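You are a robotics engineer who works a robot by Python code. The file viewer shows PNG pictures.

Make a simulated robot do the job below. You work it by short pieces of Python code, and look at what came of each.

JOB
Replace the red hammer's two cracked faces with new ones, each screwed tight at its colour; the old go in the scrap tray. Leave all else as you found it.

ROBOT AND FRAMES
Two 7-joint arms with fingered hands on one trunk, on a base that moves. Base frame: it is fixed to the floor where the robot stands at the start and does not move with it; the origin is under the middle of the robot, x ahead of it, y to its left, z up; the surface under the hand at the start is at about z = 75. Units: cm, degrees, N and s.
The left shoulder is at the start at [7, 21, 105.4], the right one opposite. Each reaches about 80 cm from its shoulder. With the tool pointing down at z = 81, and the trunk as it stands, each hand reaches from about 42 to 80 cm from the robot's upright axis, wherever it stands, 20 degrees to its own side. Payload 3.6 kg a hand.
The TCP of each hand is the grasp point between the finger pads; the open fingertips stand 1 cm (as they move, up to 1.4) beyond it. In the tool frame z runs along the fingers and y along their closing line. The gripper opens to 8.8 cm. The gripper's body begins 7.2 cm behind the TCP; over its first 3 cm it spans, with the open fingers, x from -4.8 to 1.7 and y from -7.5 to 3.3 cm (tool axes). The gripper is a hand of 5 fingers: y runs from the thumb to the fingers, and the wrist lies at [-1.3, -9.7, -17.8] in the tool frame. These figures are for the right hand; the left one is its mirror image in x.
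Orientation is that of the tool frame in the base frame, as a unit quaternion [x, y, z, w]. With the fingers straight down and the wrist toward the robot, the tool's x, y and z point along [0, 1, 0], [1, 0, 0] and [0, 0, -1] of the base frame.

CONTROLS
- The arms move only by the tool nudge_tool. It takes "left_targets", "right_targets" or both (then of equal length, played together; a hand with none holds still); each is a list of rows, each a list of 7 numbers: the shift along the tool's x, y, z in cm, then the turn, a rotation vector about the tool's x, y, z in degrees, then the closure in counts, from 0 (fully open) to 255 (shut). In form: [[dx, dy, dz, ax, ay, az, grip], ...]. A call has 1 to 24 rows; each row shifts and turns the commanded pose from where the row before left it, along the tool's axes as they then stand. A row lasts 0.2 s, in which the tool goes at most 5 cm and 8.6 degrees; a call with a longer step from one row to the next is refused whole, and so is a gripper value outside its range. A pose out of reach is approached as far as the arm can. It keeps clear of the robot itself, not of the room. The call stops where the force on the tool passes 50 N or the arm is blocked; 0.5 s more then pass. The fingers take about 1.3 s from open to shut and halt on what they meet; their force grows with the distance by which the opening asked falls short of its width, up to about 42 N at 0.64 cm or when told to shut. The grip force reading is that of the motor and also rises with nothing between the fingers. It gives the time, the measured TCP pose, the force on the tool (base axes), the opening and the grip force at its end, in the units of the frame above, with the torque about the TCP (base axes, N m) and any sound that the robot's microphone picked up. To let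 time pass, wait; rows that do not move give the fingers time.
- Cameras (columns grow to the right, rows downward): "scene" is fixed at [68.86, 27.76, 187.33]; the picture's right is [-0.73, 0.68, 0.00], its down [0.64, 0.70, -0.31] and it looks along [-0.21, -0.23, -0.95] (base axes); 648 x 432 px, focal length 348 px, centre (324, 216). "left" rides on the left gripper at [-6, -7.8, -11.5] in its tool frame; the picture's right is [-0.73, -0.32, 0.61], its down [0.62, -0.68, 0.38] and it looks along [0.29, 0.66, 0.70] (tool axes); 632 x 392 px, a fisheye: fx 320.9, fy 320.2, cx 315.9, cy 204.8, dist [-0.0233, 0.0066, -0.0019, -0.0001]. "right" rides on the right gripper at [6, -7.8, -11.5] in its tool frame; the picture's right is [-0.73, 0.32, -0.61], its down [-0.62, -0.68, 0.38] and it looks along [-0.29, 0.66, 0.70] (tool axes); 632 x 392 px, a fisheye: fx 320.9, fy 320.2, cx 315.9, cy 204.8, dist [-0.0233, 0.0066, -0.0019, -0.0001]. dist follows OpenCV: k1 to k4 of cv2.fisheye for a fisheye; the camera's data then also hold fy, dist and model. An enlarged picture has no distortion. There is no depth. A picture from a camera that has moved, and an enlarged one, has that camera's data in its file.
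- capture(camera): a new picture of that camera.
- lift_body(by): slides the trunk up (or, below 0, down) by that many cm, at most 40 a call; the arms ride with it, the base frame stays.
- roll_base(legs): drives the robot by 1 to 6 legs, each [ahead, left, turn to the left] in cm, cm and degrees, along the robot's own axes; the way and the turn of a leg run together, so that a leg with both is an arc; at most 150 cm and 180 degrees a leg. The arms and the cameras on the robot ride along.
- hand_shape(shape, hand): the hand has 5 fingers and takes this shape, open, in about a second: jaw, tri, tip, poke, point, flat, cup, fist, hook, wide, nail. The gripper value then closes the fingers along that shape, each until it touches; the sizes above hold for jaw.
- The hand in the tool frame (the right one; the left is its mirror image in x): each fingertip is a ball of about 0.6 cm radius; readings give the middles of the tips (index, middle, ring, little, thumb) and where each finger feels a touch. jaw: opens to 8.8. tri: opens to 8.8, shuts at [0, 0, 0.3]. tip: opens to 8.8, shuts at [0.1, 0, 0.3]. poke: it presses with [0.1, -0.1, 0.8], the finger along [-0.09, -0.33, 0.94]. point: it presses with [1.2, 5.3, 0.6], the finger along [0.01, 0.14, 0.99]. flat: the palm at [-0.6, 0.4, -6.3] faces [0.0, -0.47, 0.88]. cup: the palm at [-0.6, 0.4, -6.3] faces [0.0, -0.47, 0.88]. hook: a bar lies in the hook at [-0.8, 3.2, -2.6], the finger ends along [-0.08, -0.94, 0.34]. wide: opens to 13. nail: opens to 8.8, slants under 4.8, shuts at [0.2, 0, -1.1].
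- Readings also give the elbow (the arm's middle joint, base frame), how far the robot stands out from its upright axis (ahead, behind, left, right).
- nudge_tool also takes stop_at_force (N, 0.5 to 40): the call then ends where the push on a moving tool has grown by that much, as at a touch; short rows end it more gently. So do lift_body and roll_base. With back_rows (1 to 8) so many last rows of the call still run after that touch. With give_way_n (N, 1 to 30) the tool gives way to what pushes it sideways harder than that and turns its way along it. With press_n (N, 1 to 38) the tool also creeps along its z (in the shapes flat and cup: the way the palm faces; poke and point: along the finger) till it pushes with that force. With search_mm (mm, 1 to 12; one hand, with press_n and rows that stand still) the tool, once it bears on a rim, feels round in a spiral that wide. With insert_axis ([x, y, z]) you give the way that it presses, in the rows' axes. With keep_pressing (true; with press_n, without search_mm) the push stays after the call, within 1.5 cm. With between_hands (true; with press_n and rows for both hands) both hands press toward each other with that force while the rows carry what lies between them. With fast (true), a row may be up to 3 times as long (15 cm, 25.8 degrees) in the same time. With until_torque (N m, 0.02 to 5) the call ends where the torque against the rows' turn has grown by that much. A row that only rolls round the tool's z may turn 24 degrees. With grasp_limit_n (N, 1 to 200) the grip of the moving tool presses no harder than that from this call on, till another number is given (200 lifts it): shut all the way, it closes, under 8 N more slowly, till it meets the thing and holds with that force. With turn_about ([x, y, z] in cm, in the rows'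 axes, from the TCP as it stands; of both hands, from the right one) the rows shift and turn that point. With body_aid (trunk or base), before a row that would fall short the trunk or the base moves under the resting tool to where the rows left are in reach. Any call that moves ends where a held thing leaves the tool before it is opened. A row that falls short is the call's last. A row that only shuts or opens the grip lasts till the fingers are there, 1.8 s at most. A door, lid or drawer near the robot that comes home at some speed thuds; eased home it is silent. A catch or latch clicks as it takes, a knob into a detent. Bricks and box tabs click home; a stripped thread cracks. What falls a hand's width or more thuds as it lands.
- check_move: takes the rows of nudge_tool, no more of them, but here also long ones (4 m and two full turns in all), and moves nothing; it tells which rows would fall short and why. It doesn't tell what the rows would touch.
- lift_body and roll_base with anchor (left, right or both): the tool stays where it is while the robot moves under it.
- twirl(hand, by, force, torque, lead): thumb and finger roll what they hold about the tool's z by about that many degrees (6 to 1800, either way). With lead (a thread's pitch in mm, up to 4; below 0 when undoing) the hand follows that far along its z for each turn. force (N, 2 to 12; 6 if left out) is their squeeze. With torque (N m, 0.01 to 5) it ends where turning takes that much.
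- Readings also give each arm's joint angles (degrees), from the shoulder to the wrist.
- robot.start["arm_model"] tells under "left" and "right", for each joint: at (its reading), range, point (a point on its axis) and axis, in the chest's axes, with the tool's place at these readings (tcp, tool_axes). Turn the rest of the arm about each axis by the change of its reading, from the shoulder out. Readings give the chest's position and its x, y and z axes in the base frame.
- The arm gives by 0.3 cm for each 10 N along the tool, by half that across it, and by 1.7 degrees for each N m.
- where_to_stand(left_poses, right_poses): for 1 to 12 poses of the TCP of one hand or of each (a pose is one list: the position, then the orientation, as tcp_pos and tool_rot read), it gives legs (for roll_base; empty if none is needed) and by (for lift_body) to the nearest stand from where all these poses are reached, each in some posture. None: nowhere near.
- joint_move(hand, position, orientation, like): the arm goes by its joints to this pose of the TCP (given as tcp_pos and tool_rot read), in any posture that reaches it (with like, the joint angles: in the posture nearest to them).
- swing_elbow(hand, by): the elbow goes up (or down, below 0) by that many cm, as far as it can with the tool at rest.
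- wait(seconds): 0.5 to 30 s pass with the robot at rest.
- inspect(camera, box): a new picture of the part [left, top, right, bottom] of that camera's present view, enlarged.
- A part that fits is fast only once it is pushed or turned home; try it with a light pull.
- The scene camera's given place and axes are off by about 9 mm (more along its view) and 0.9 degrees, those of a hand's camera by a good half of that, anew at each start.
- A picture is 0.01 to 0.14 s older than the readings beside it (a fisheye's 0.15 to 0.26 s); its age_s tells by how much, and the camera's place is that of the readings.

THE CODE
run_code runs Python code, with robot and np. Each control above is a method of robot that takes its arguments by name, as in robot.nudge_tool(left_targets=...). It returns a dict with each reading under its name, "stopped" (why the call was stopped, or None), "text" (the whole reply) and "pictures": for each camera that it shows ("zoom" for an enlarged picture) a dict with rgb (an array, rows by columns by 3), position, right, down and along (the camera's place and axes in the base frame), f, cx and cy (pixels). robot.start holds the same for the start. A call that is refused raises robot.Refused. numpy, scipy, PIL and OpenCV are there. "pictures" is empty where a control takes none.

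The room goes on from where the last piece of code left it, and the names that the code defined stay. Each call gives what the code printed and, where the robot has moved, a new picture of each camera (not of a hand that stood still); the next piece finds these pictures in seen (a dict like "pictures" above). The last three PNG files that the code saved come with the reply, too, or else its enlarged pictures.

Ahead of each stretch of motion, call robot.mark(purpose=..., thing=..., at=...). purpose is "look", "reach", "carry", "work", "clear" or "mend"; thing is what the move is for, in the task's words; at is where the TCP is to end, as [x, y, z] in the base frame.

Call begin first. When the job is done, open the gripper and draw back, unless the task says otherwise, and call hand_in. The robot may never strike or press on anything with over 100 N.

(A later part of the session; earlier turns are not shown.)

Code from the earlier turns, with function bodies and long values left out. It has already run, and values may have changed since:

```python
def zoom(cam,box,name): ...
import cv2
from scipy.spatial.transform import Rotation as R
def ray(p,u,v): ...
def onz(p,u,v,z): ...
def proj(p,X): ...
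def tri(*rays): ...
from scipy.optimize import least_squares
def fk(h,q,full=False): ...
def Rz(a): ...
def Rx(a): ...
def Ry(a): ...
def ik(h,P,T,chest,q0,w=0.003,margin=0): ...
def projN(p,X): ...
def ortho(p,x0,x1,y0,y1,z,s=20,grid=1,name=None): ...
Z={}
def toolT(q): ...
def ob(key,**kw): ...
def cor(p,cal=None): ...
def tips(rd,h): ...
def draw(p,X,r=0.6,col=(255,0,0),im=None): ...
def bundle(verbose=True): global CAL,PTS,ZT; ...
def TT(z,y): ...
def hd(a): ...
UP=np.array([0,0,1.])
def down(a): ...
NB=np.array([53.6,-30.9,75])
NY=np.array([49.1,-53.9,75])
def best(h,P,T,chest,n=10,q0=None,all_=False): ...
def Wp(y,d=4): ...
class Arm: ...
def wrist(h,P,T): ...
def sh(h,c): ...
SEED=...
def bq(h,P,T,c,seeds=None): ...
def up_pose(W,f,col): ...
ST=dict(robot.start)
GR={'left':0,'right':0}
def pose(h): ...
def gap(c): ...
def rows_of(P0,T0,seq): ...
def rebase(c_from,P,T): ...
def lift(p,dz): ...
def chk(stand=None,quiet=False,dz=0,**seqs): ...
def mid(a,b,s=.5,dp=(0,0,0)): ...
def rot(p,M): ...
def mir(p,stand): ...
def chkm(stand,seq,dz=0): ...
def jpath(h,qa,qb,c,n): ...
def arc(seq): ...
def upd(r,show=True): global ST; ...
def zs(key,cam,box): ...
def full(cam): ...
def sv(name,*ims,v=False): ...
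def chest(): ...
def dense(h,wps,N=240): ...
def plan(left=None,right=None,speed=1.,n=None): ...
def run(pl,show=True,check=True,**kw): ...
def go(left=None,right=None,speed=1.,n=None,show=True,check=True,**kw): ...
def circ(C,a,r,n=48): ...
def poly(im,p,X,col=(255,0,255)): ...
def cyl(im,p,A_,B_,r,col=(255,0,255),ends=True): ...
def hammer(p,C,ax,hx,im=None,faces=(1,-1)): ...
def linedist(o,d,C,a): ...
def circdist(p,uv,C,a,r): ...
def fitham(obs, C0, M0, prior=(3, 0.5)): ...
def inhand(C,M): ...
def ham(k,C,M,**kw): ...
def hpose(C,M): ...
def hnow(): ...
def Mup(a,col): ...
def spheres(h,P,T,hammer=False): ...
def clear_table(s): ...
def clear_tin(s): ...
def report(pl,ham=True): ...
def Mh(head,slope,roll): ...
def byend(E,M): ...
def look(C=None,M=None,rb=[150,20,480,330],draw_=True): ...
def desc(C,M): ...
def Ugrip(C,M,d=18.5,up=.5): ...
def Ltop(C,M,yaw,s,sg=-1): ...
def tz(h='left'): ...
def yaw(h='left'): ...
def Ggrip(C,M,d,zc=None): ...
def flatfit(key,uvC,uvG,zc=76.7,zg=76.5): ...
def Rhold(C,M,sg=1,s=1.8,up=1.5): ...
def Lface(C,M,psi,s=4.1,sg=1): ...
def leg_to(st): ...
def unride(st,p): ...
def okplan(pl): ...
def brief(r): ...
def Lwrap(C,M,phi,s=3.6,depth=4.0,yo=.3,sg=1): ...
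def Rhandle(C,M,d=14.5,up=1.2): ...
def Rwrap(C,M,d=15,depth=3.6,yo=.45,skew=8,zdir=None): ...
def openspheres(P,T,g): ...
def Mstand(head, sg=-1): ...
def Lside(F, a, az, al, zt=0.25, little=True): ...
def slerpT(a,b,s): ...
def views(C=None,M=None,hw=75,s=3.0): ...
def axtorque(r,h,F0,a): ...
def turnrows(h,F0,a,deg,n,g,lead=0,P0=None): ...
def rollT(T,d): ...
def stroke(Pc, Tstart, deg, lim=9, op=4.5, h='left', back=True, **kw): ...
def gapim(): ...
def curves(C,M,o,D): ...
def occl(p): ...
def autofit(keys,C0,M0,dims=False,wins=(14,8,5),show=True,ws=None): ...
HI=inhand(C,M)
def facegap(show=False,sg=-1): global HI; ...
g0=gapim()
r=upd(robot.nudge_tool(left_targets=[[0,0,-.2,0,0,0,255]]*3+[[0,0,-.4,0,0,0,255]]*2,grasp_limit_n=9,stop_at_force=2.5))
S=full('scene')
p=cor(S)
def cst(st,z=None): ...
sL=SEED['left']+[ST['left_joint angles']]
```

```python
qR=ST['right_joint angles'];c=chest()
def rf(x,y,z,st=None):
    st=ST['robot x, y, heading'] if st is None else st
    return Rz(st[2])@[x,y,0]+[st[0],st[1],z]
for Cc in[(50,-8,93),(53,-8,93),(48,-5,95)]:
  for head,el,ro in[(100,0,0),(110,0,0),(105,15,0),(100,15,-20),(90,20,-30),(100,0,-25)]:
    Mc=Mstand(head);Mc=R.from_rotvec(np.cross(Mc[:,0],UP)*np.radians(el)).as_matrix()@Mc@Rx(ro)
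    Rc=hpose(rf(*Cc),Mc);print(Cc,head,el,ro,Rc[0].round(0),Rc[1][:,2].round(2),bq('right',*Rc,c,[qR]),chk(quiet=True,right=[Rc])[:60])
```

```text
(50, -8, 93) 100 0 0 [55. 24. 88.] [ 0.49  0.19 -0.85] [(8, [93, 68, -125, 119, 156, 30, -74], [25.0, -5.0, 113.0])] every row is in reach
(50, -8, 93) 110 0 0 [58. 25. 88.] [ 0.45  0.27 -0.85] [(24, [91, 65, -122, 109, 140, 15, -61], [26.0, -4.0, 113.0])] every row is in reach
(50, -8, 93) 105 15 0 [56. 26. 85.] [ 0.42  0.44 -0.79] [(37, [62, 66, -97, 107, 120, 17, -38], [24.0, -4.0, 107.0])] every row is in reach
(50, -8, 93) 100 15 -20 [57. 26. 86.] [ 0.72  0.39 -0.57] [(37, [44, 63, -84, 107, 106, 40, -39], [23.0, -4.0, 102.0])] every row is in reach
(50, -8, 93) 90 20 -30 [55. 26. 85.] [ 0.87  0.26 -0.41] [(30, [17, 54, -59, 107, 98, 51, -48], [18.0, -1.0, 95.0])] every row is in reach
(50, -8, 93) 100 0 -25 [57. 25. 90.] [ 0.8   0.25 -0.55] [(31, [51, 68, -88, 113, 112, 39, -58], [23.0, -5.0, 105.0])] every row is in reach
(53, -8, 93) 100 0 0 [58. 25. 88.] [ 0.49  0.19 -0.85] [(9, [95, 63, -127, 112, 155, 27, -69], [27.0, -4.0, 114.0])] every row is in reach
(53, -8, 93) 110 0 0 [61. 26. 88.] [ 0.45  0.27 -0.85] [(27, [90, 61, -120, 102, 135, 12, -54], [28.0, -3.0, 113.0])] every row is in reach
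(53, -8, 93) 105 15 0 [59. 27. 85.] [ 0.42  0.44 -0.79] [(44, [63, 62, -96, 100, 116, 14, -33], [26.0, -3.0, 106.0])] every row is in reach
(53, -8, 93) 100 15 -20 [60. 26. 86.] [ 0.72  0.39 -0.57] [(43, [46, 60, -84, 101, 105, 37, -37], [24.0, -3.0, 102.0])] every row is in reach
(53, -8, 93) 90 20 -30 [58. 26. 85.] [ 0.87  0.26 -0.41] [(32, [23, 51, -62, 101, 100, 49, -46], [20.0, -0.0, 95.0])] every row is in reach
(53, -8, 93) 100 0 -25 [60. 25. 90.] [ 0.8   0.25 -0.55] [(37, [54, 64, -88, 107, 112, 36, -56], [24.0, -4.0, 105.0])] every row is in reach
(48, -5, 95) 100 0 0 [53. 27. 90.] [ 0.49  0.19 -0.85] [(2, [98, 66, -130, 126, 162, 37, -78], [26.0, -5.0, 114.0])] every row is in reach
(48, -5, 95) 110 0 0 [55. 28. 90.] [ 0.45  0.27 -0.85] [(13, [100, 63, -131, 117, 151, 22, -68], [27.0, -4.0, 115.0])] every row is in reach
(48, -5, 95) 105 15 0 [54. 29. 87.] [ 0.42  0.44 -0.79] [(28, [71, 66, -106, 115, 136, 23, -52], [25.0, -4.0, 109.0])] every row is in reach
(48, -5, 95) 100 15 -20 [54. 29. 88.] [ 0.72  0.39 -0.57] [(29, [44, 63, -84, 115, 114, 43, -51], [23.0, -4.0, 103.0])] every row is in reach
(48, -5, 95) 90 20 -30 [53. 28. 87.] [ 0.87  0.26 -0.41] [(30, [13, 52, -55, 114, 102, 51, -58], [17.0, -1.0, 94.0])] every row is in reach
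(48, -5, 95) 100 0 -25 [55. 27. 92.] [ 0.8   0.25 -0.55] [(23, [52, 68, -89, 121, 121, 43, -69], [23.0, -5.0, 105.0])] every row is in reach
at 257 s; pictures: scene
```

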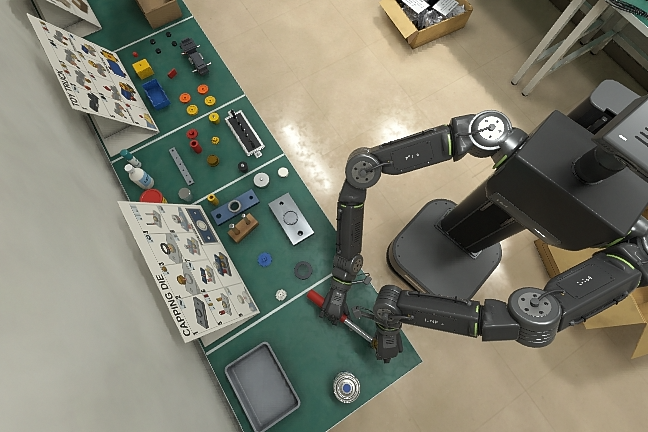

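```python
def carryR(st=None):
    st=ST['robot x, y, heading'] if st is None else st
    Mc=Mstand(100+st[2]);Mc=R.from_rotvec(np.cross(Mc[:,0],UP)*np.radians(12)).as_matrix()@Mc@Rx(-10)
    return hpose(rf(51,-10,95,st),Mc)
def tiltT(h,tl):return TT(-UP*np.cos(np.radians(tl))+hd(h)*np.sin(np.radians(tl)),hd(h))
PL,TL=pose('left');PR,TR=pose('right');Rc=carryR();h0=ST['robot x, y, heading'][2]
Lcar=(rf(63,15,92),tiltT(h0-8,22))
pl=plan(left=[(PL+[0,4,4.5],slerpT(TL,Lcar[1],.2),255),(*Lcar,255)],right=[(PR+[0,-1.5,1.5],slerpT(TR,Rc[1],.05),255),(*Rc,255)],speed=.9)
pl['right']=[(PR,TR,255)]*2+plan(right=[(PR+[0,-1.5,1.5],slerpT(TR,Rc[1],.05),255),(*Rc,255)],n=len(pl['left'])-2)['right']
report(pl);print(okplan(pl))
robot.mark(purpose='carry',thing='cracked yellow face',at=[90.5,31,78.5])
r=run(pl);print(r['right_touch'])
if not r['stopped']:
    r=upd(robot.roll_base(legs=[leg_to((12,22,-10))]));print(ST['robot x, y, heading'])
```

```text
rows 10
table [-0.7 -0.7 -0.   1.9  4.   5.9  7.7  9.4 11.  11.7]
tin   [ 8.8  8.8  9.   9.6 10.6 12.1 14.1 16.4 18.8 19.5]
hands [ 0.9  4.3  6.2  8.1 10.2 10.  10.7 12.7 15.6 17.1]
every row is in reach
t 259.6 stopped: None
   left_touch [[-0.77, 1.5, 0.38], [0.74, 1.48, 0.31], None, None, [0.05, -1.8, 0.28]]
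   right_touch [[0.84, 2.02, -5.47], [-0.84, -0.98, -5.27], [-2.17, -1.6, -5.6], [-3.64, -0.72, -4.45], [4.07, 1.07, -4.77]]
   left joints allow a turn about the tool's z of [150.0, -140.0]
   right joints allow a turn about the tool's z of [50.0, -270.0]
  left [61.31 61.99 91.94] F [-0.2, -0.2, 0.1] M [0.0, 0.03, 0.0] gap 2.55 gf 9.5 q [104, 41, -125, 105, 22, -45, 99]
  right [58.13 24.43 87.74] F [0.3, 0.1, -4.8] M [-0.14, -0.2, -0.01] gap 0.4 gf 41.8 q [78, 67, -113, 108, 111, 28, -31]
[[0.84, 2.02, -5.47], [-0.84, -0.98, -5.27], [-2.17, -1.6, -5.6], [-3.64, -0.72, -4.45], [4.07, 1.07, -4.77]]
t 262.1 stopped: None
   left_touch [[-0.61, 1.46, 0.41], [0.68, 1.48, 0.33], None, None, [0.0, -1.77, 0.26]]
   right_touch [[0.91, 1.92, -5.45], [-0.87, -1.02, -5.3], [-2.19, -1.58, -5.66], [-3.61, -0.77, -4.49], [4.09, 1.09, -4.79]]
  left [76.45 25.77 91.99] F [-0.2, 0.7, -1.1] M [0.02, 0.0, -0.03] gap 2.54 gf 8.9 q [104, 42, -125, 106, 22, -45, 99]
  right [63.69 -9.68 87.86] F [0.0, 0.8, -4.7] M [-0.15, -0.17, -0.02] gap 0.4 gf 42.0 q [78, 68, -113, 108, 111, 28, -31]
[12.32, 22.19, -10.5]
at 262 s; pictures: scene, right, left
```

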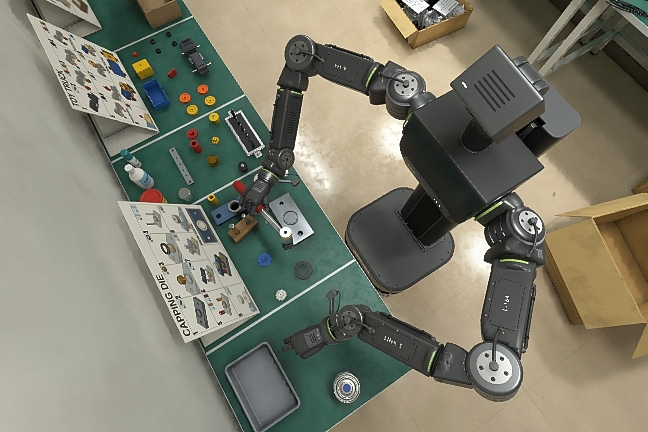

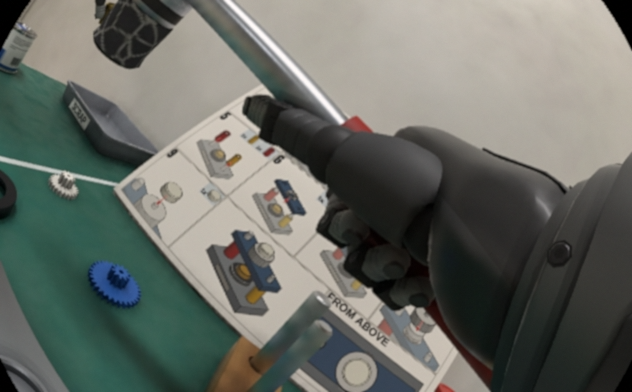

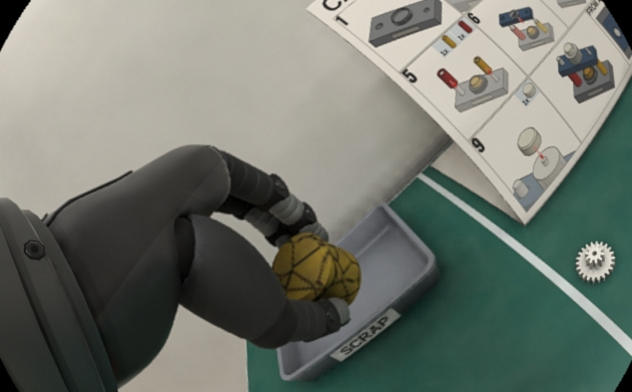

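```python
p=cor(full('left'));print([onz(p,u,v,78.8).round(1) for u,v in[(283,379),(438,272),(384,204)]])
Tt=tiltT(-15,27);Pt=np.array([92.3,30.5,78.1])
pl=plan(left=[(np.array([88.5,30,86.]),Tt,255),(Pt,Tt,255)],speed=.85);print(okplan(pl))
if 'every row' in okplan(pl):
    r=run(pl)
```

```text
[array([87.4, 39.4, 78.8]), array([82.6, 20.5, 78.8]), array([96.7, 17.6, 78.8])]
every row is in reach
t 265.1 stopped: None
   left_touch [[-0.58, 1.52, 0.34], [0.78, 1.55, 0.22], None, None, [-0.02, -1.84, 0.22]]
   right_touch [[0.94, 2.02, -5.55], [-0.92, -0.96, -5.26], [-2.2, -1.58, -5.61], [-3.61, -0.73, -4.47], [4.12, 1.11, -4.78]]
   left joints allow a turn about the tool's z of [20.0, -50.0]
  left [92.23 30.38 78.13] F [-0.1, -0.7, -0.7] M [0.0, 0.01, 0.0] gap 2.49 gf 9.3 q [72, 21, -107, 37, -2, -10, 106]
  right [63.72 -9.73 87.82] F [0.5, -0.2, -3.9] M [-0.16, -0.15, 0.02] gap 0.4 gf 41.9 q [78, 68, -113, 108, 112, 27, -31]
at 265 s; pictures: scene, left
```

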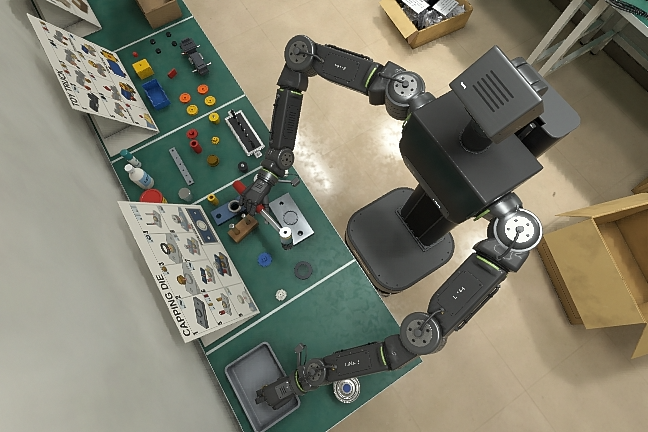

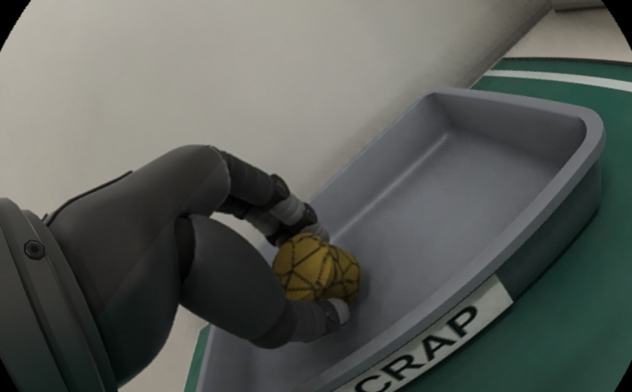

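```python
def Lpick(F,yd,al,zt=.3):
    # closing line along hd(yd); al>0: little-finger side down, al<0: index side down
    y=hd(yd);h=hd(yd-90);z=-UP*np.cos(np.radians(al))+h*np.sin(np.radians(al));T=np.stack([np.cross(y,z),y,z],1);return np.array(F,float)-z*zt,T
stY=(-5.5,-66,-10)
LpY=Lpick(NY+[0,0,1.5],20,-15);print(bq('left',*LpY,cst(stY),sL)[:2])
Lhov=(LpY[0]-LpY[1][:,2]*4+[0,0,7],LpY[1]);print(bq('left',*Lhov,cst(stY),sL)[:2])
Lh0=unride(stY,Lhov);PL,TL=pose('left')
robot.mark(purpose='clear',thing='cracked yellow face',at=list(map(float,Lh0[0])))
r=upd(robot.nudge_tool(left_targets=[[0,0,0,0,0,0,gap(4.8)]]),False);GR['left']=gap(4.8)
pl=plan(left=[(PL+[-2,0,6],TL,gap(4.8)),(Lh0[0]+[8,-2,3],slerpT(TL,Lh0[1],.6),gap(5)),(*Lh0,gap(5))],speed=.95);report(pl);print(okplan(pl))
r=run(pl)
sv('a.png',zs('s8','scene',[215,335,320,432]))
```

```text
[(7, [94, 27, -133, 99, 53, -74, 113], [35.0, -39.0, 113.0]), (7, [95, 27, -134, 99, -127, 74, -66], [35.0, -40.0, 114.0])]
[(7, [114, 26, -137, 106, 68, -74, 109], [33.0, -40.0, 123.0]), (7, [114, 26, -137, 106, -112, 74, -71], [33.0, -40.0, 123.0])]
rows 10
table [ 4.1  7.8 10.5 12.4 13.6 14.4 14.6 14.  12.6 11.7]
tin   [ 5.1  8.4 11.  12.2 11.4 11.1 11.1 10.7 10.2  9.9]
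hands [24.7 23.7 22.  20.1 18.5 17.1 15.7 14.8 14.2 14. ]
every row is in reach
t 270.2 stopped: None
   right_touch [[0.92, 2.05, -5.58], [-0.92, -1.03, -5.32], [-2.22, -1.67, -5.59], [-3.57, -0.67, -4.45], [4.06, 1.09, -4.83]]
   left joints allow a turn about the tool's z of [150.0, -30.0]
  left [67.47 32.85 87.49] F [-0.5, -0.7, 0.2] M [0.01, 0.0, 0.0] gap 5.02 gf 0.1 q [111, 29, -133, 108, 65, -77, 108]
  right [63.77 -9.71 87.81] F [-0.2, -1.0, -5.8] M [-0.16, -0.15, -0.03] gap 0.4 gf 42.6 q [78, 68, -113, 108, 112, 27, -31]
at 270 s; pictures: scene, left, a.png
```

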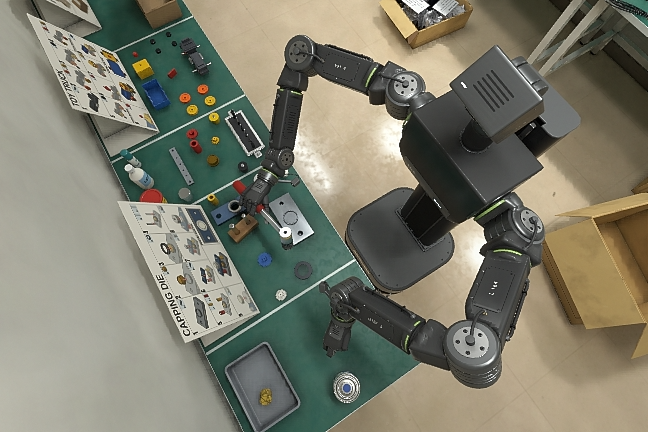

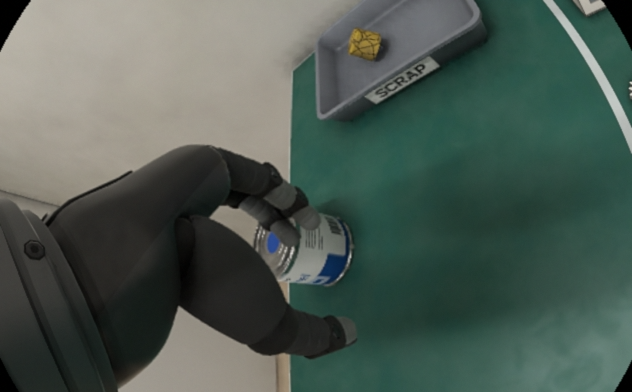

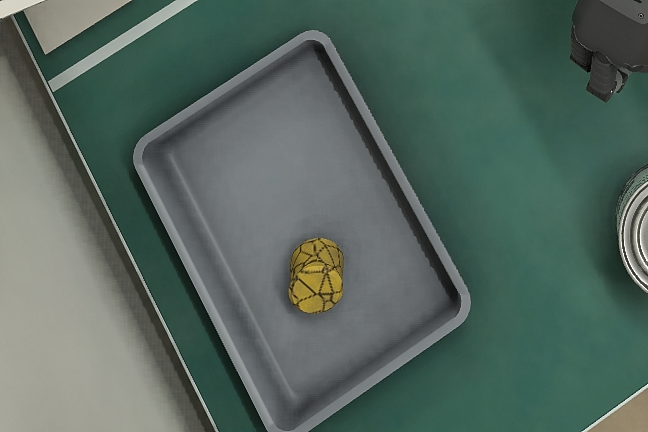

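```python
robot.mark(purpose='reach',thing='new yellow face',at=list(map(float,LpY[0])))
r=upd(robot.roll_base(legs=[leg_to(stY)]));print(ST['robot x, y, heading'])
Lp=full('left');uv=projN(cor(Lp),NY+[0,0,1.5]);print(uv);u,v=map(int,uv)
sv('a.png',zs('l9','left',[u-35,v-35,u+35,v+35]),zs('l10','left',[u-110,max(v-110,0),u+110,min(v+110,391)]))
```

```text
t 278.0 stopped: stopped in leg 1: the force on the tool passed its limit at 52 N (the readings are from after the stop); the commanded pose is now the measured one
   right_touch [[0.93, 2.02, -5.52], [-0.8, -1.03, -5.32], [-2.13, -1.5, -5.55], [-3.64, -0.67, -4.5], [4.18, 1.0, -4.93]]
   stops so far 1, the hardest at 52 N
   stopped in leg 1 the force on the tool passed its limit at 52 N (the readings are from after the stop); the commanded pose is now the measured one
  left [ 50.84 -48.76  87.53] F [-0.2, -0.9, 0.5] M [0.0, -0.01, -0.06] gap 5.02 gf 0.0 q [111, 29, -133, 107, 65, -78, 108]
  right [ 47.2  -89.7   87.12] F [2.4, 8.6, -4.3] M [-0.49, -0.07, -0.1] gap 0.4 gf 41.9 q [79, 65, -114, 109, 123, 29, -43]
[-4.16, -59.4, -10.3]
[503.18 280.87]
at 278 s; hardest force stop 52 N; pictures: scene, right, left, a.png
```

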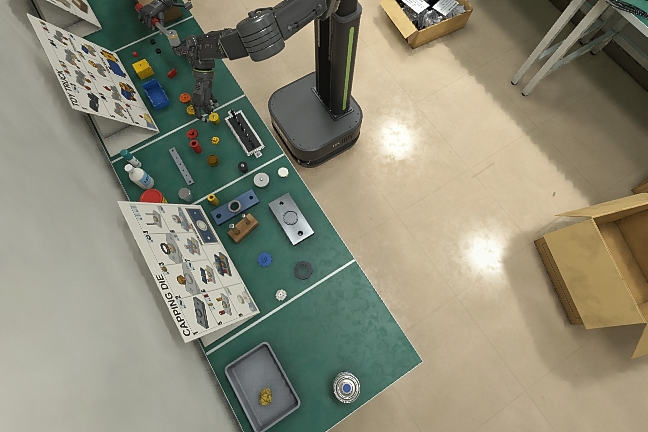

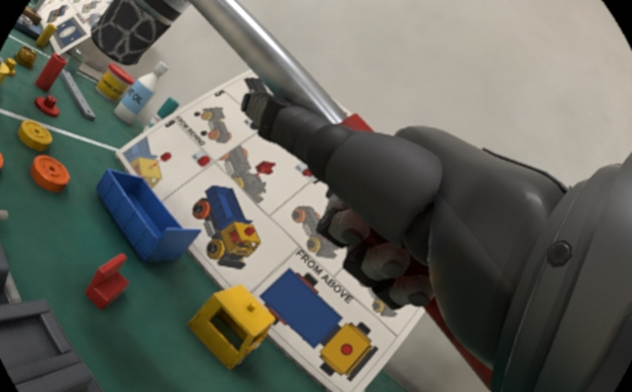

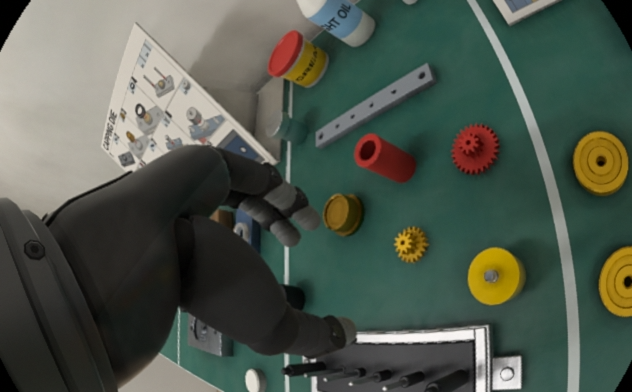

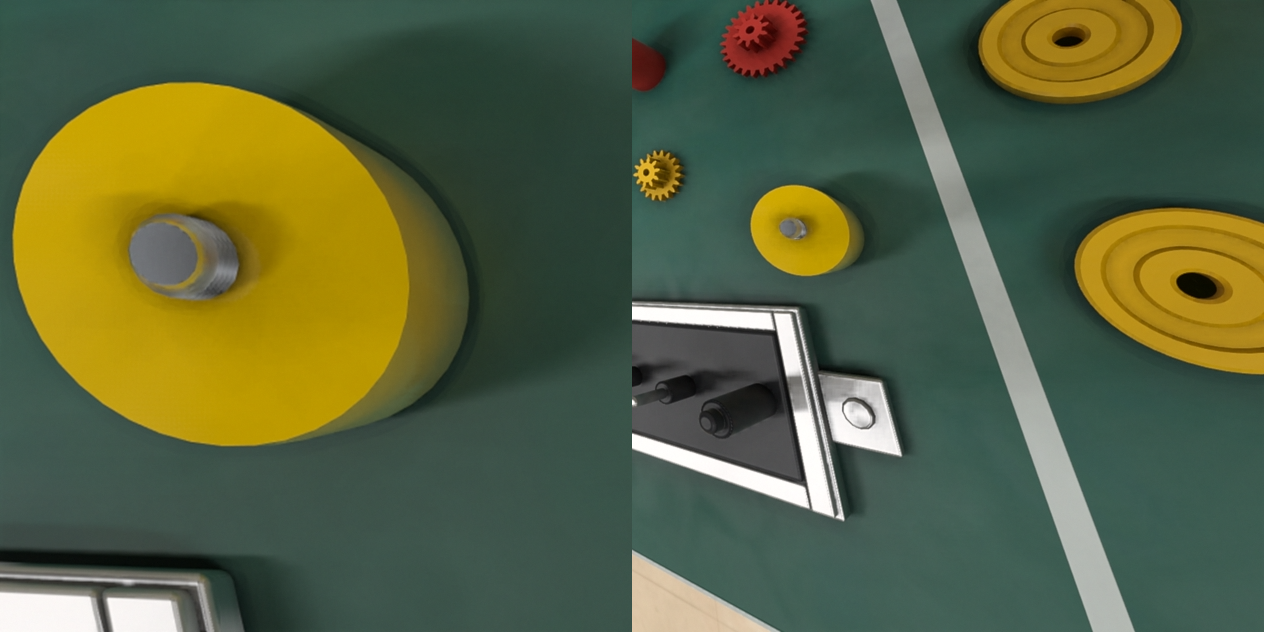

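```python
a=zs('s8','scene',[110,0,230,80]);b=cv2.resize(S['rgb'][0:80,110:230],(648,432),interpolation=cv2.INTER_CUBIC)
sv('a.png',a,b)
C,M=hnow();print(C,C-M[:,0]*24.9,M[:,0])
sv('b.png',full('right')['rgb'],zs('r10','right',[380,200,632,392]))
print([k for k in Z if k.startswith('s')])
```

```text
[ 44.11 -76.23  93.61] [  43.68 -100.85   89.94] [0.02 0.99 0.15]
['s1', 's2', 's3', 's4', 's5', 's6', 's7', 's8']
at 278 s; pictures: a.png, b.png
```

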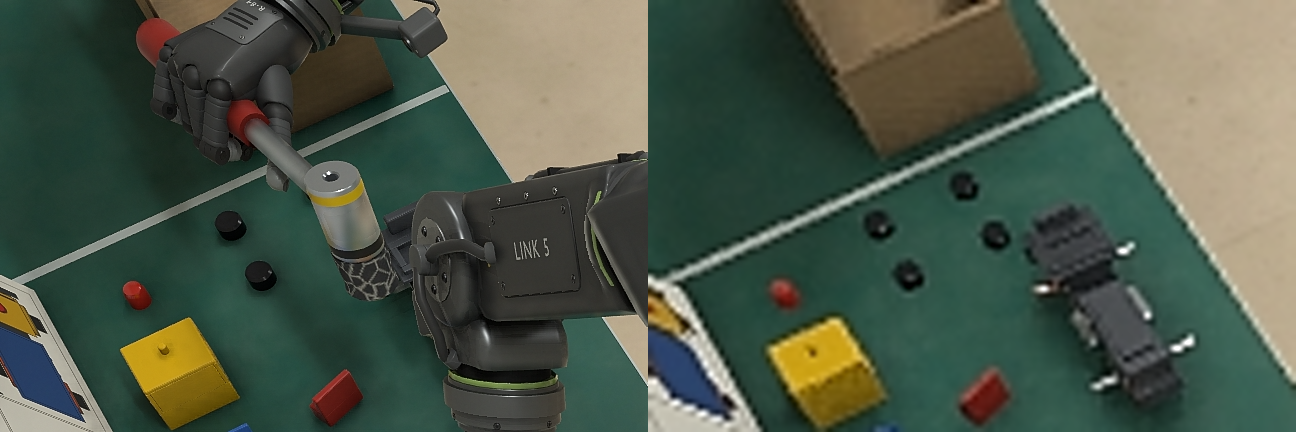

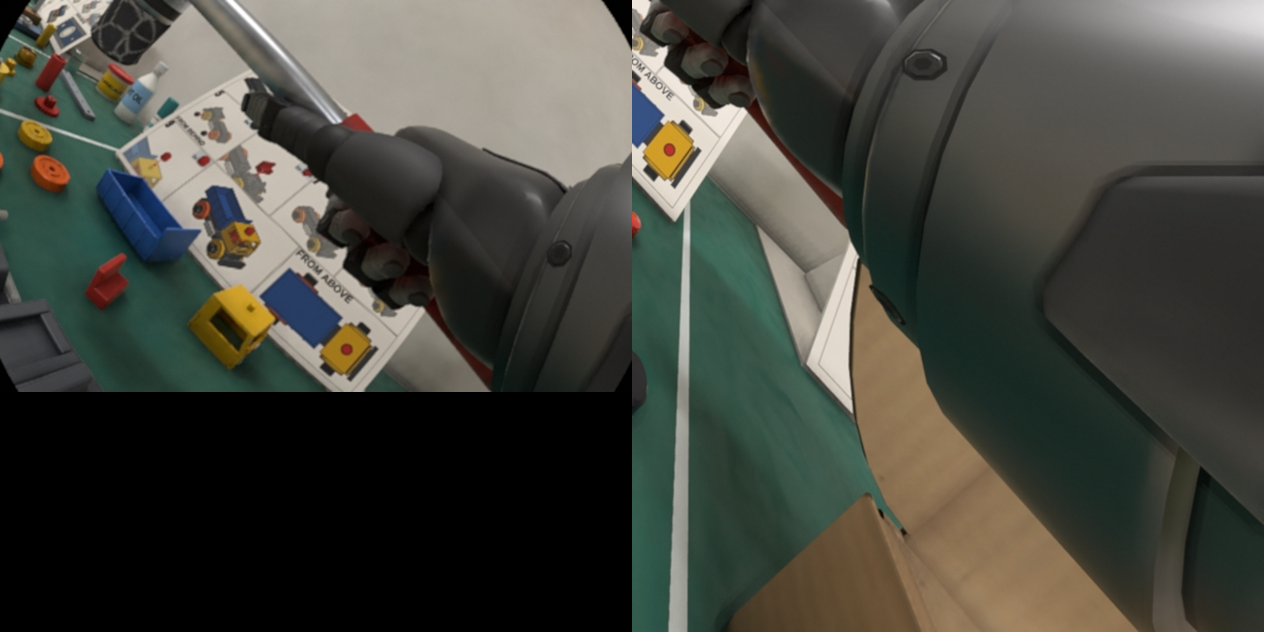

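```python
PR,TR=pose('right');tgt=PR+hd(82)*3.2
robot.mark(purpose='mend',thing='red hammer',at=list(map(float,tgt)))
r=go(right=[(tgt,TR,255)],speed=.4);print(r['right_fingertips'])
zs('r9','right',[110,0,290,6]);print(HI);C,M=autofit(['r9'],*hnow(),wins=(20,12,8,5));HI=inhand(C,M);print(HI)
a=zs('s8','scene',[110,0,230,80]);sv('a.png',a,b)
```

```text
t 279.1 stopped: None
   right_touch [[0.88, 2.02, -5.53], [-0.85, -0.97, -5.28], [-2.25, -1.56, -5.59], [-3.63, -0.71, -4.58], [4.18, 0.97, -4.83]]
   right joints allow a turn about the tool's z of [40.0, -20.0]
   stops so far 1, the hardest at 52 N
  left [ 50.82 -48.77  87.54] F [-1.0, 0.0, 0.3] M [0.02, 0.01, -0.01] gap 5.02 gf 0.2 q [111, 29, -133, 107, 65, -78, 108]
  right [ 47.81 -86.73  87.18] F [-0.1, -0.3, -3.6] M [-0.15, -0.16, 0.01] gap 0.25 gf 42.4 q [79, 61, -115, 111, 130, 33, -49]
[[0.75, -0.45, -4.38], [-0.84, -1.16, -5.19], [-2.13, -1.84, -5.38], [-3.57, -0.62, -4.29], [5.9, 2.33, -3.1]]
(array([13.7 ,  5.39, -4.04]), array([[ 0.93,  0.1 ,  0.34],
       [ 0.34, -0.52, -0.78],
       [ 0.1 ,  0.85, -0.52]]))
n {'r9': 90} med 0.006 C [ 44.47 -73.06  93.61] ax [ 0.14  0.14 -0.98] hx [0.01 0.99 0.14] 
(array([14.03,  5.18, -3.98]), array([[ 0.94,  0.09,  0.34],
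       [ 0.33, -0.54, -0.77],
       [ 0.11,  0.84, -0.54]]))
at 279 s; pictures: scene, right, fit.png, a.png
```

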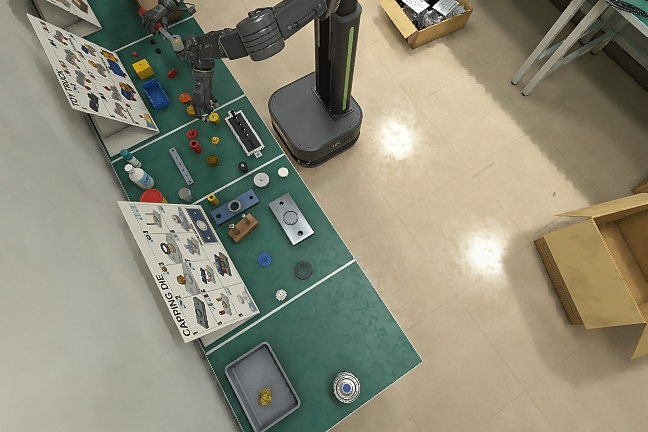

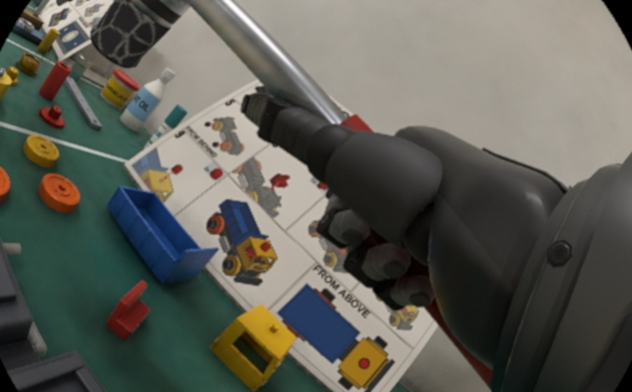

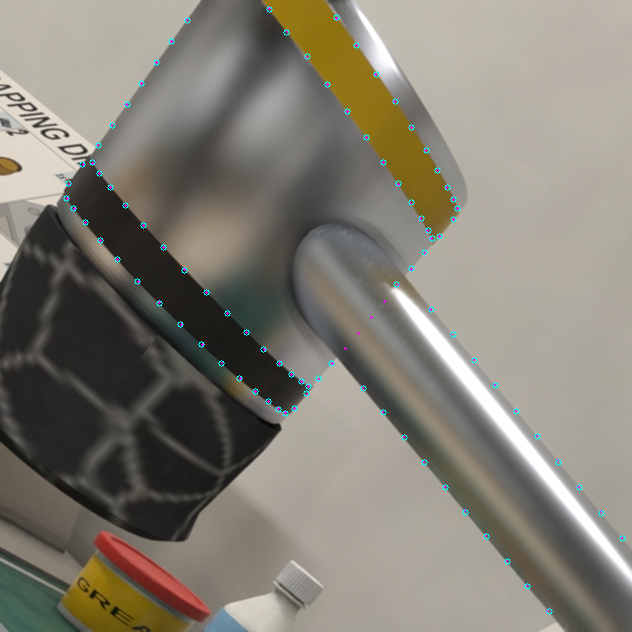

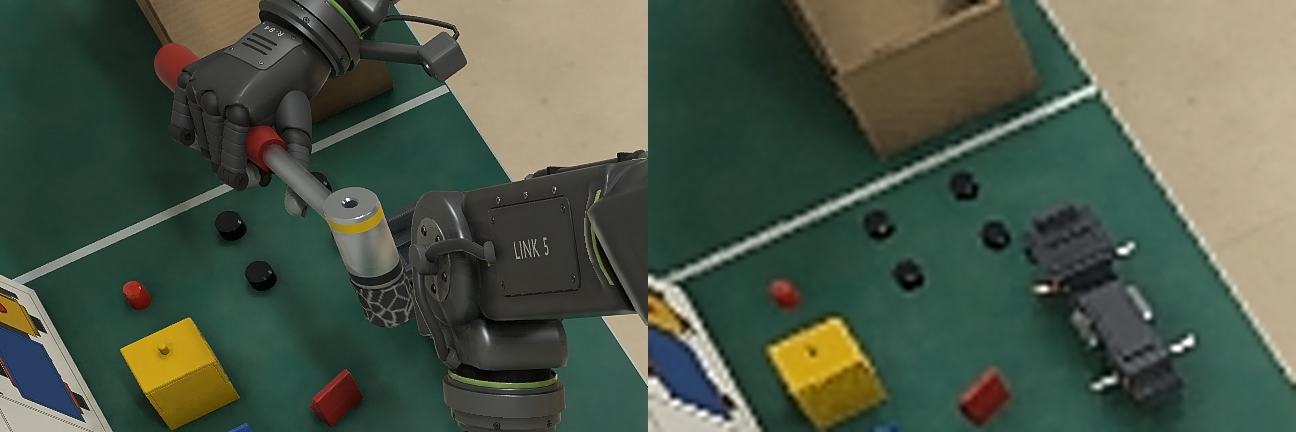

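```python
p=cor(Z['l9']);ps=cor(Z['s7'])
uvs=projN(ps,np.array([49.1,-55.3,76.5]));X,e=tri(ray(p,163,254),ray(ps,*uvs));print('stud top',X,e)
def fitcirc(p,pts,z):
    Q=np.array([onz(p,u,v,z)[:2] for u,v in pts]);s=least_squares(lambda x:np.linalg.norm(Q-x[:2],axis=1)-x[2],[*Q.mean(0),1.7]);return s.x,np.abs(s.fun).max()
top=[(15,235),(60,128),(190,83),(330,130),(408,275),(365,400),(245,446),(100,400)]
for z in(77.4,77.7,78.0):print(z,fitcirc(p,top,z))
for z in (78.3,78.6,78.9):print(z,onz(p,163,254,z),fitcirc(p,[(129,250),(160,221),(197,255),(168,288)],z))
print([onz(p,u,v,75.15).round(2) for u,v in[(468,295),(440,375),(420,190)]])
print('gearbox corner',onz(cor(Z['l10']),800-632,308,77),'post top',onz(cor(Z['l10']),711-632,420,81))
for yd in(20,12,5):
    Lq=Lpick([X[0],X[1],76.5],yd,-15);print(yd,bq('left',*Lq,chest(),[ST['left_joint angles']]),chk(quiet=True,left=[Lq]))
```

```text
stud top [ 49.46 -53.7   78.63] [0.01, 0.01]
77.4 (array([ 49.51, -53.58,   1.8 ]), np.float64(0.019859716947790096))
77.7 (array([ 49.47, -53.67,   1.78]), np.float64(0.01956105344606618))
78.0 (array([ 49.43, -53.77,   1.75]), np.float64(0.019262389944890712))
78.3 [ 49.5  -53.59  78.3 ] (array([ 49.5 , -53.59,   0.31]), np.float64(0.008691704486448348))
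78.6 [ 49.46 -53.69  78.6 ] (array([ 49.45, -53.69,   0.31]), np.float64(0.008554817048680496))
78.9 [ 49.41 -53.79  78.9 ] (array([ 49.41, -53.78,   0.3 ]), np.float64(0.008417929610441244))
[array([ 48.85, -55.16,  75.15]), array([ 48.17, -54.61,  75.15]), array([ 49.94, -55.18,  75.15])]
gearbox corner [ 46.64 -52.42  77.  ] post top [ 43.54 -49.6   81.  ]
20 [(7, [95, 16, -135, 95, 60, -74, 118], [37.0, -39.0, 114.0])] every row is in reach
12 [(7, [94, 20, -133, 98, 53, -74, 113], [37.0, -37.0, 114.0])] every row is in reach
5 [(8, [92, 23, -130, 100, 47, -73, 107], [37.0, -36.0, 113.0])] every row is in reach
at 279 s; pictures: scene
```

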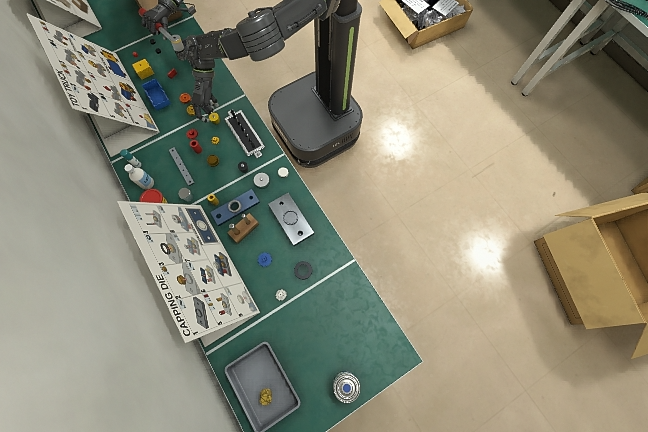

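```python
NY=np.array([49.46,-53.69,75.])
LpY=Lpick(NY+[0,0,1.35],22,-16)
pl=plan(left=[(LpY[0]-LpY[1][:,2]*4,LpY[1],gap(4.8)),(*LpY,gap(4.8))],speed=.6);report(pl);print(okplan(pl))
robot.mark(purpose='reach',thing='new yellow face',at=list(map(float,LpY[0])))
r=run(pl);print(pose('left')[0]-LpY[0],tips(ST,'left')[[0,1,4]])
sv('a.png',zs('l9','left',[250,200,390,340]))
```

```text
rows 7
table [11.   9.8  8.2  6.2  3.9  1.7  0.6]
tin   [89.4 91.2 92.8 93.8 94.  93.6 93.1]
hands [7.9 5.8 3.7 2.2 1.6 2.4 3.2]
every row is in reach
t 280.9 stopped: None
   right_touch [[0.86, 2.02, -5.48], [-0.8, -0.97, -5.3], [-2.29, -1.52, -5.57], [-3.64, -0.68, -4.6], [4.23, 1.03, -4.87]]
   left joints allow a turn about the tool's z of [70.0, -30.0]
   stops so far 1, the hardest at 52 N
  left [ 49.44 -53.8   76.65] F [0.2, -0.4, 0.9] M [0.0, -0.01, -0.02] gap 4.93 gf 0.0 q [97, 14, -136, 94, 63, -74, 119]
  right [ 47.78 -86.72  87.16] F [0.4, 0.3, -4.5] M [-0.13, -0.17, -0.04] gap 0.25 gf 42.3 q [80, 61, -115, 112, 130, 33, -50]
[-0.05 -0.03  0.01] [[ 52.46 -53.28  76.13]
 [ 51.98 -51.87  76.51]
 [ 46.49 -54.86  76.3 ]]
at 281 s; pictures: scene, left, a.png
```

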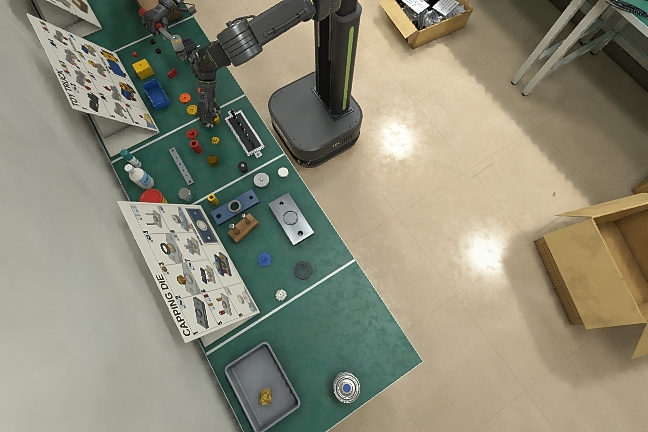

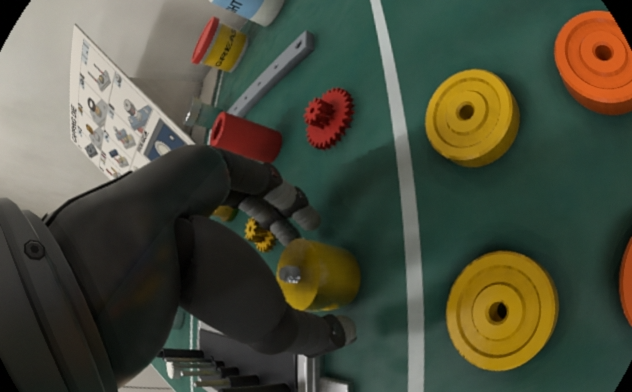

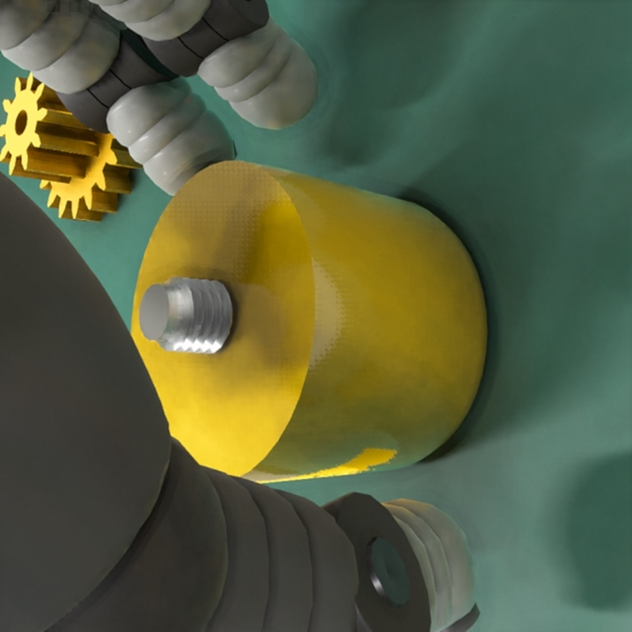

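```python
PL,TL=pose('left')
robot.mark(purpose='carry',thing='new yellow face',at=[58,45,77])
r=upd(robot.nudge_tool(left_targets=[[0,0,0,0,0,0,255]]+rows_of(PL,TL,[(PL+UP*.7,TL,255),(PL+UP*2.2,TL,255)]),grasp_limit_n=8));GR['left']=255
print(r['left_fingertips'])
sv('a.png',zs('l9','left',[250,200,390,340]))
W=(-.24,41.56,4.8)
for st in(W,(3,42,0),(4,40,-5)):
  for F in([58,45,76.8],[60,42,76.8]):
    for yd in(-15,-30,-45):
        print(st,F,yd,[bq('left',*Lpick(F,yd,al),cst(st),sL)[:1] for al in(57,-55)])
```

```text
t 283.1 stopped: None
   left_touch [[-0.68, 1.46, 0.25], [0.71, 1.59, 0.29], None, None, [-0.04, -1.63, 0.27]]
   right_touch [[0.89, 1.99, -5.49], [-0.87, -1.07, -5.32], [-2.17, -1.49, -5.57], [-3.6, -0.67, -4.65], [4.09, 1.03, -4.98]]
   left joints allow a turn about the tool's z of [70.0, -30.0]
   stops so far 1, the hardest at 52 N
  left [ 49.49 -53.75  78.81] F [0.2, -0.2, -0.4] M [-0.02, -0.02, 0.01] gap 2.66 gf 7.8 q [101, 15, -137, 97, 65, -74, 118]
  right [ 47.79 -86.72  87.13] F [0.4, -1.0, -4.7] M [-0.18, -0.16, -0.01] gap 0.25 gf 42.1 q [80, 61, -116, 112, 130, 33, -49]
[[-0.83, 1.82, 0.29], [0.78, 1.87, 0.23], [2.19, -0.64, -5.28], [2.96, -0.69, -5.66], [0.03, -2.05, 0.28]]
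(-0.24, 41.56, 4.8) [58, 45, 76.8] -15 [[(43, [47, 20, -62, 57, 116, -37, -8], [27.0, 73.0, 94.0])], [(0, [78, -17, -131, 55, -140, 81, -120], [33.0, 55.0, 105.0])]]
(-0.24, 41.56, 4.8) [58, 45, 76.8] -30 [[(24, [66, 9, -105, 26, -7, 56, 139], [32.0, 67.0, 100.0])], [(6, [83, -10, -133, 71, -150, 75, -118], [35.0, 58.0, 107.0])]]
(-0.24, 41.56, 4.8) [58, 45, 76.8] -45 [[], [(11, [59, 10, -96, 82, -5, -70, 30], [31.0, 68.0, 97.0])]]
(-0.24, 41.56, 4.8) [60, 42, 76.8] -15 [[(35, [50, 12, -61, 47, 116, -38, -11], [29.0, 69.0, 95.0])], [(1, [61, -21, -100, 35, 9, -80, 41], [30.0, 52.0, 99.0])]]
(-0.24, 41.56, 4.8) [60, 42, 76.8] -30 [[], [(8, [78, -15, -130, 59, -150, 72, -124], [34.0, 56.0, 105.0])]]
(-0.24, 41.56, 4.8) [60, 42, 76.8] -45 [[], [(14, [59, 3, -96, 72, -4, -67, 29], [31.0, 64.0, 97.0])]]
(3, 42, 0) [58, 45, 76.8] -15 [[(52, [42, 33, -63, 75, 112, -28, 1], [29.0, 78.0, 94.0])], []]
(3, 42, 0) [58, 45, 76.8] -30 [[(37, [69, 27, -110, 58, -1, 38, 135], [36.0, 75.0, 102.0])], [(0, [88, -7, -138, 84, -145, 81, -107], [40.0, 57.0, 110.0])]]
(3, 42, 0) [58, 45, 76.8] -45 [[(15, [66, 14, -105, 29, -11, 66, 135], [37.0, 68.0, 100.0])], [(4, [89, -1, -140, 93, -160, 75, -109], [40.0, 61.0, 110.0])]]
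(3, 42, 0) [60, 42, 76.8] -15 [[(50, [45, 27, -64, 68, 111, -28, 1], [31.0, 75.0, 94.0])], []]
(3, 42, 0) [60, 42, 76.8] -30 [[(34, [68, 20, -109, 48, -1, 41, 138], [37.0, 71.0, 101.0])], [(2, [84, -10, -135, 73, -145, 79, -114], [39.0, 56.0, 108.0])]]
(3, 42, 0) [60, 42, 76.8] -45 [[], [(6, [87, -4, -137, 84, -158, 72, -114], [40.0, 59.0, 109.0])]]
(4, 40, -5) [58, 45, 76.8] -15 [[(40, [61, 47, -99, 83, 1, 15, 132], [34.0, 79.0, 102.0])], []]
(4, 40, -5) [58, 45, 76.8] -30 [[(38, [68, 40, -109, 68, 0, 36, 132], [37.0, 76.0, 103.0])], []]
(4, 40, -5) [58, 45, 76.8] -45 [[(23, [67, 30, -106, 48, -9, 58, 134], [39.0, 71.0, 102.0])], [(2, [91, 6, -143, 102, -162, 79, -104], [43.0, 59.0, 111.0])]]
(4, 40, -5) [60, 42, 76.8] -15 [[(40, [64, 40, -101, 77, 4, 14, 132], [36.0, 76.0, 101.0])], []]
(4, 40, -5) [60, 42, 76.8] -30 [[(38, [69, 33, -109, 61, 1, 36, 134], [39.0, 73.0, 102.0])], [(0, [89, -4, -140, 85, -144, 81, -105], [43.0, 54.0, 110.0])]]
(4, 40, -5) [60, 42, 76.8] -45 [[(19, [66, 21, -105, 36, -9, 62, 135], [40.0, 66.0, 101.0])], [(4, [89, 3, -140, 94, -160, 76, -108], [43.0, 58.0, 111.0])]]
at 283 s; pictures: scene, left, a.png
```

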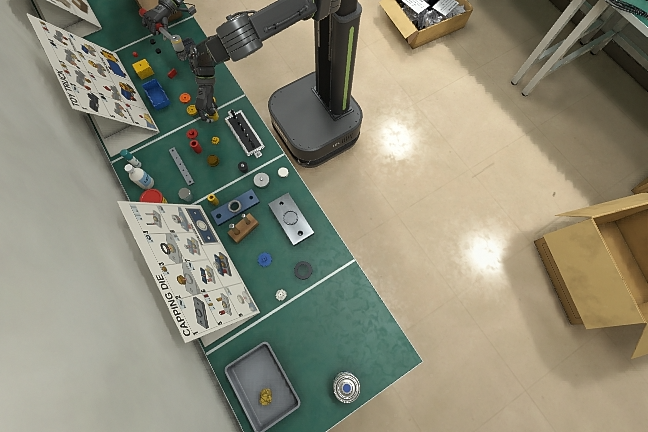

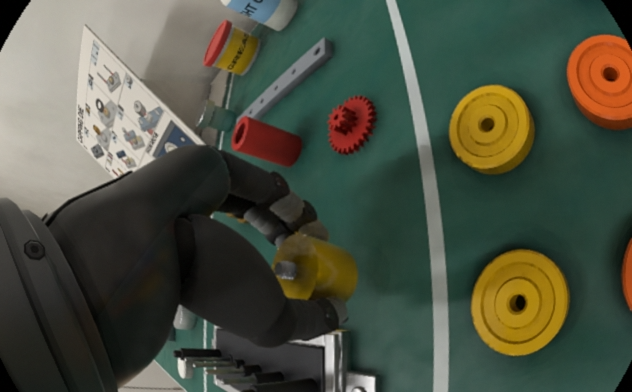

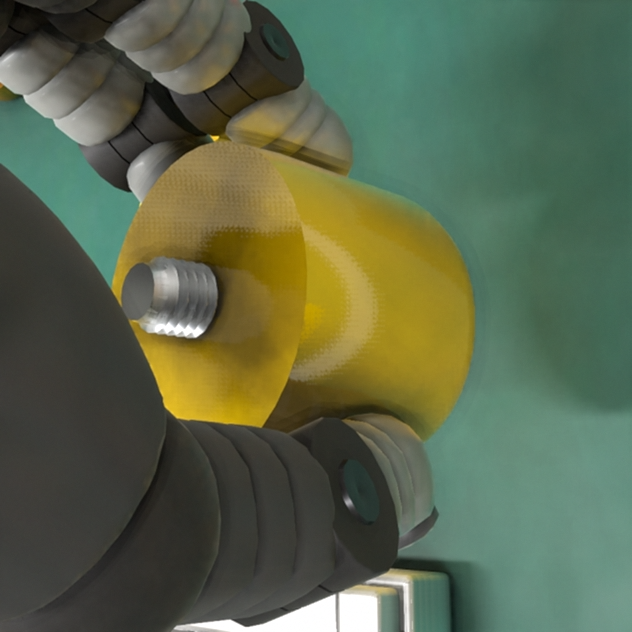

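```python
sL2=[[60,25,-80,80,20,-50,60],[50,30,-65,75,110,-30,0],[90,10,-115,77,55,-58,83]]
def mg(h,pz,st,seeds,z=None):
    o=bq(h,*pz,cst(st,z),seeds);return o[0][0] if o else -1
qRw=[71,40,-119,76,123,26,-35];res=[]
for st in[(1,34,5),(2,28,5),(0,24,10),(3,30,-3),(-1,30,12)]:
    Ch_=np.array([60,42,80.3]);hh=st[2]+95
    line=[mg('right',hpose(Ch_,Mstand(hh)),st,[qRw])]
    line.append([mg('left',Lpick([60,42,84.4],st[2]+d,0),st,sL2) for d in(-90,-60,0,40,55)])
    line.append([mg('left',Lpick([60,42,84],st[2]+d,72),st,sL2) for d in(-25,0,25)])
    print(st,line)
    for F in([58,45,76.8],[61,43,76.8]):
        print('    ',F,[(yd,[mg('left',Lpick(F,yd,al),st,sL2) for al in(57,-55)]) for yd in(-10,-25,-40)])
```

```text
(1, 34, 5) [18, [22, 41, 22, 9, 4], [24, 55, 49]]
     [58, 45, 76.8] [(-10, [45, -1]), (-25, [24, -1]), (-40, [-1, 10])]
     [61, 43, 76.8] [(-10, [43, -1]), (-25, [13, 2]), (-40, [-1, 13])]
(2, 28, 5) [11, [21, 40, 23, 11, 7], [18, 52, 46]]
     [58, 45, 76.8] [(-10, [39, -1]), (-25, [18, 0]), (-40, [-1, 13])]
     [61, 43, 76.8] [(-10, [38, 0]), (-25, [10, 2]), (-40, [-1, 15])]
(0, 24, 10) [14, [15, 37, 25, 11, 6], [10, 50, 53]]
     [58, 45, 76.8] [(-10, [27, 1]), (-25, [-1, 7]), (-40, [-1, 22])]
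     [61, 43, 76.8] [(-10, [18, 4]), (-25, [-1, 10]), (-40, [-1, 24])]
(3, 30, -3) [6, [22, 40, 23, 10, 7], [15, 46, 41]]
     [58, 45, 76.8] [(-10, [45, -1]), (-25, [36, -1]), (-40, [7, 9])]
     [61, 43, 76.8] [(-10, [45, -1]), (-25, [33, -1]), (-40, [-1, 9])]
(-1, 30, 12) [28, [16, 38, 23, 7, 0], [19, 51, 41]]
     [58, 45, 76.8] [(-10, [33, 1]), (-25, [-1, 6]), (-40, [-1, 19])]
     [61, 43, 76.8] [(-10, [9, 6]), (-25, [-1, 11]), (-40, [-1, 23])]
at 283 s; pictures: none, as the robot has not moved
```

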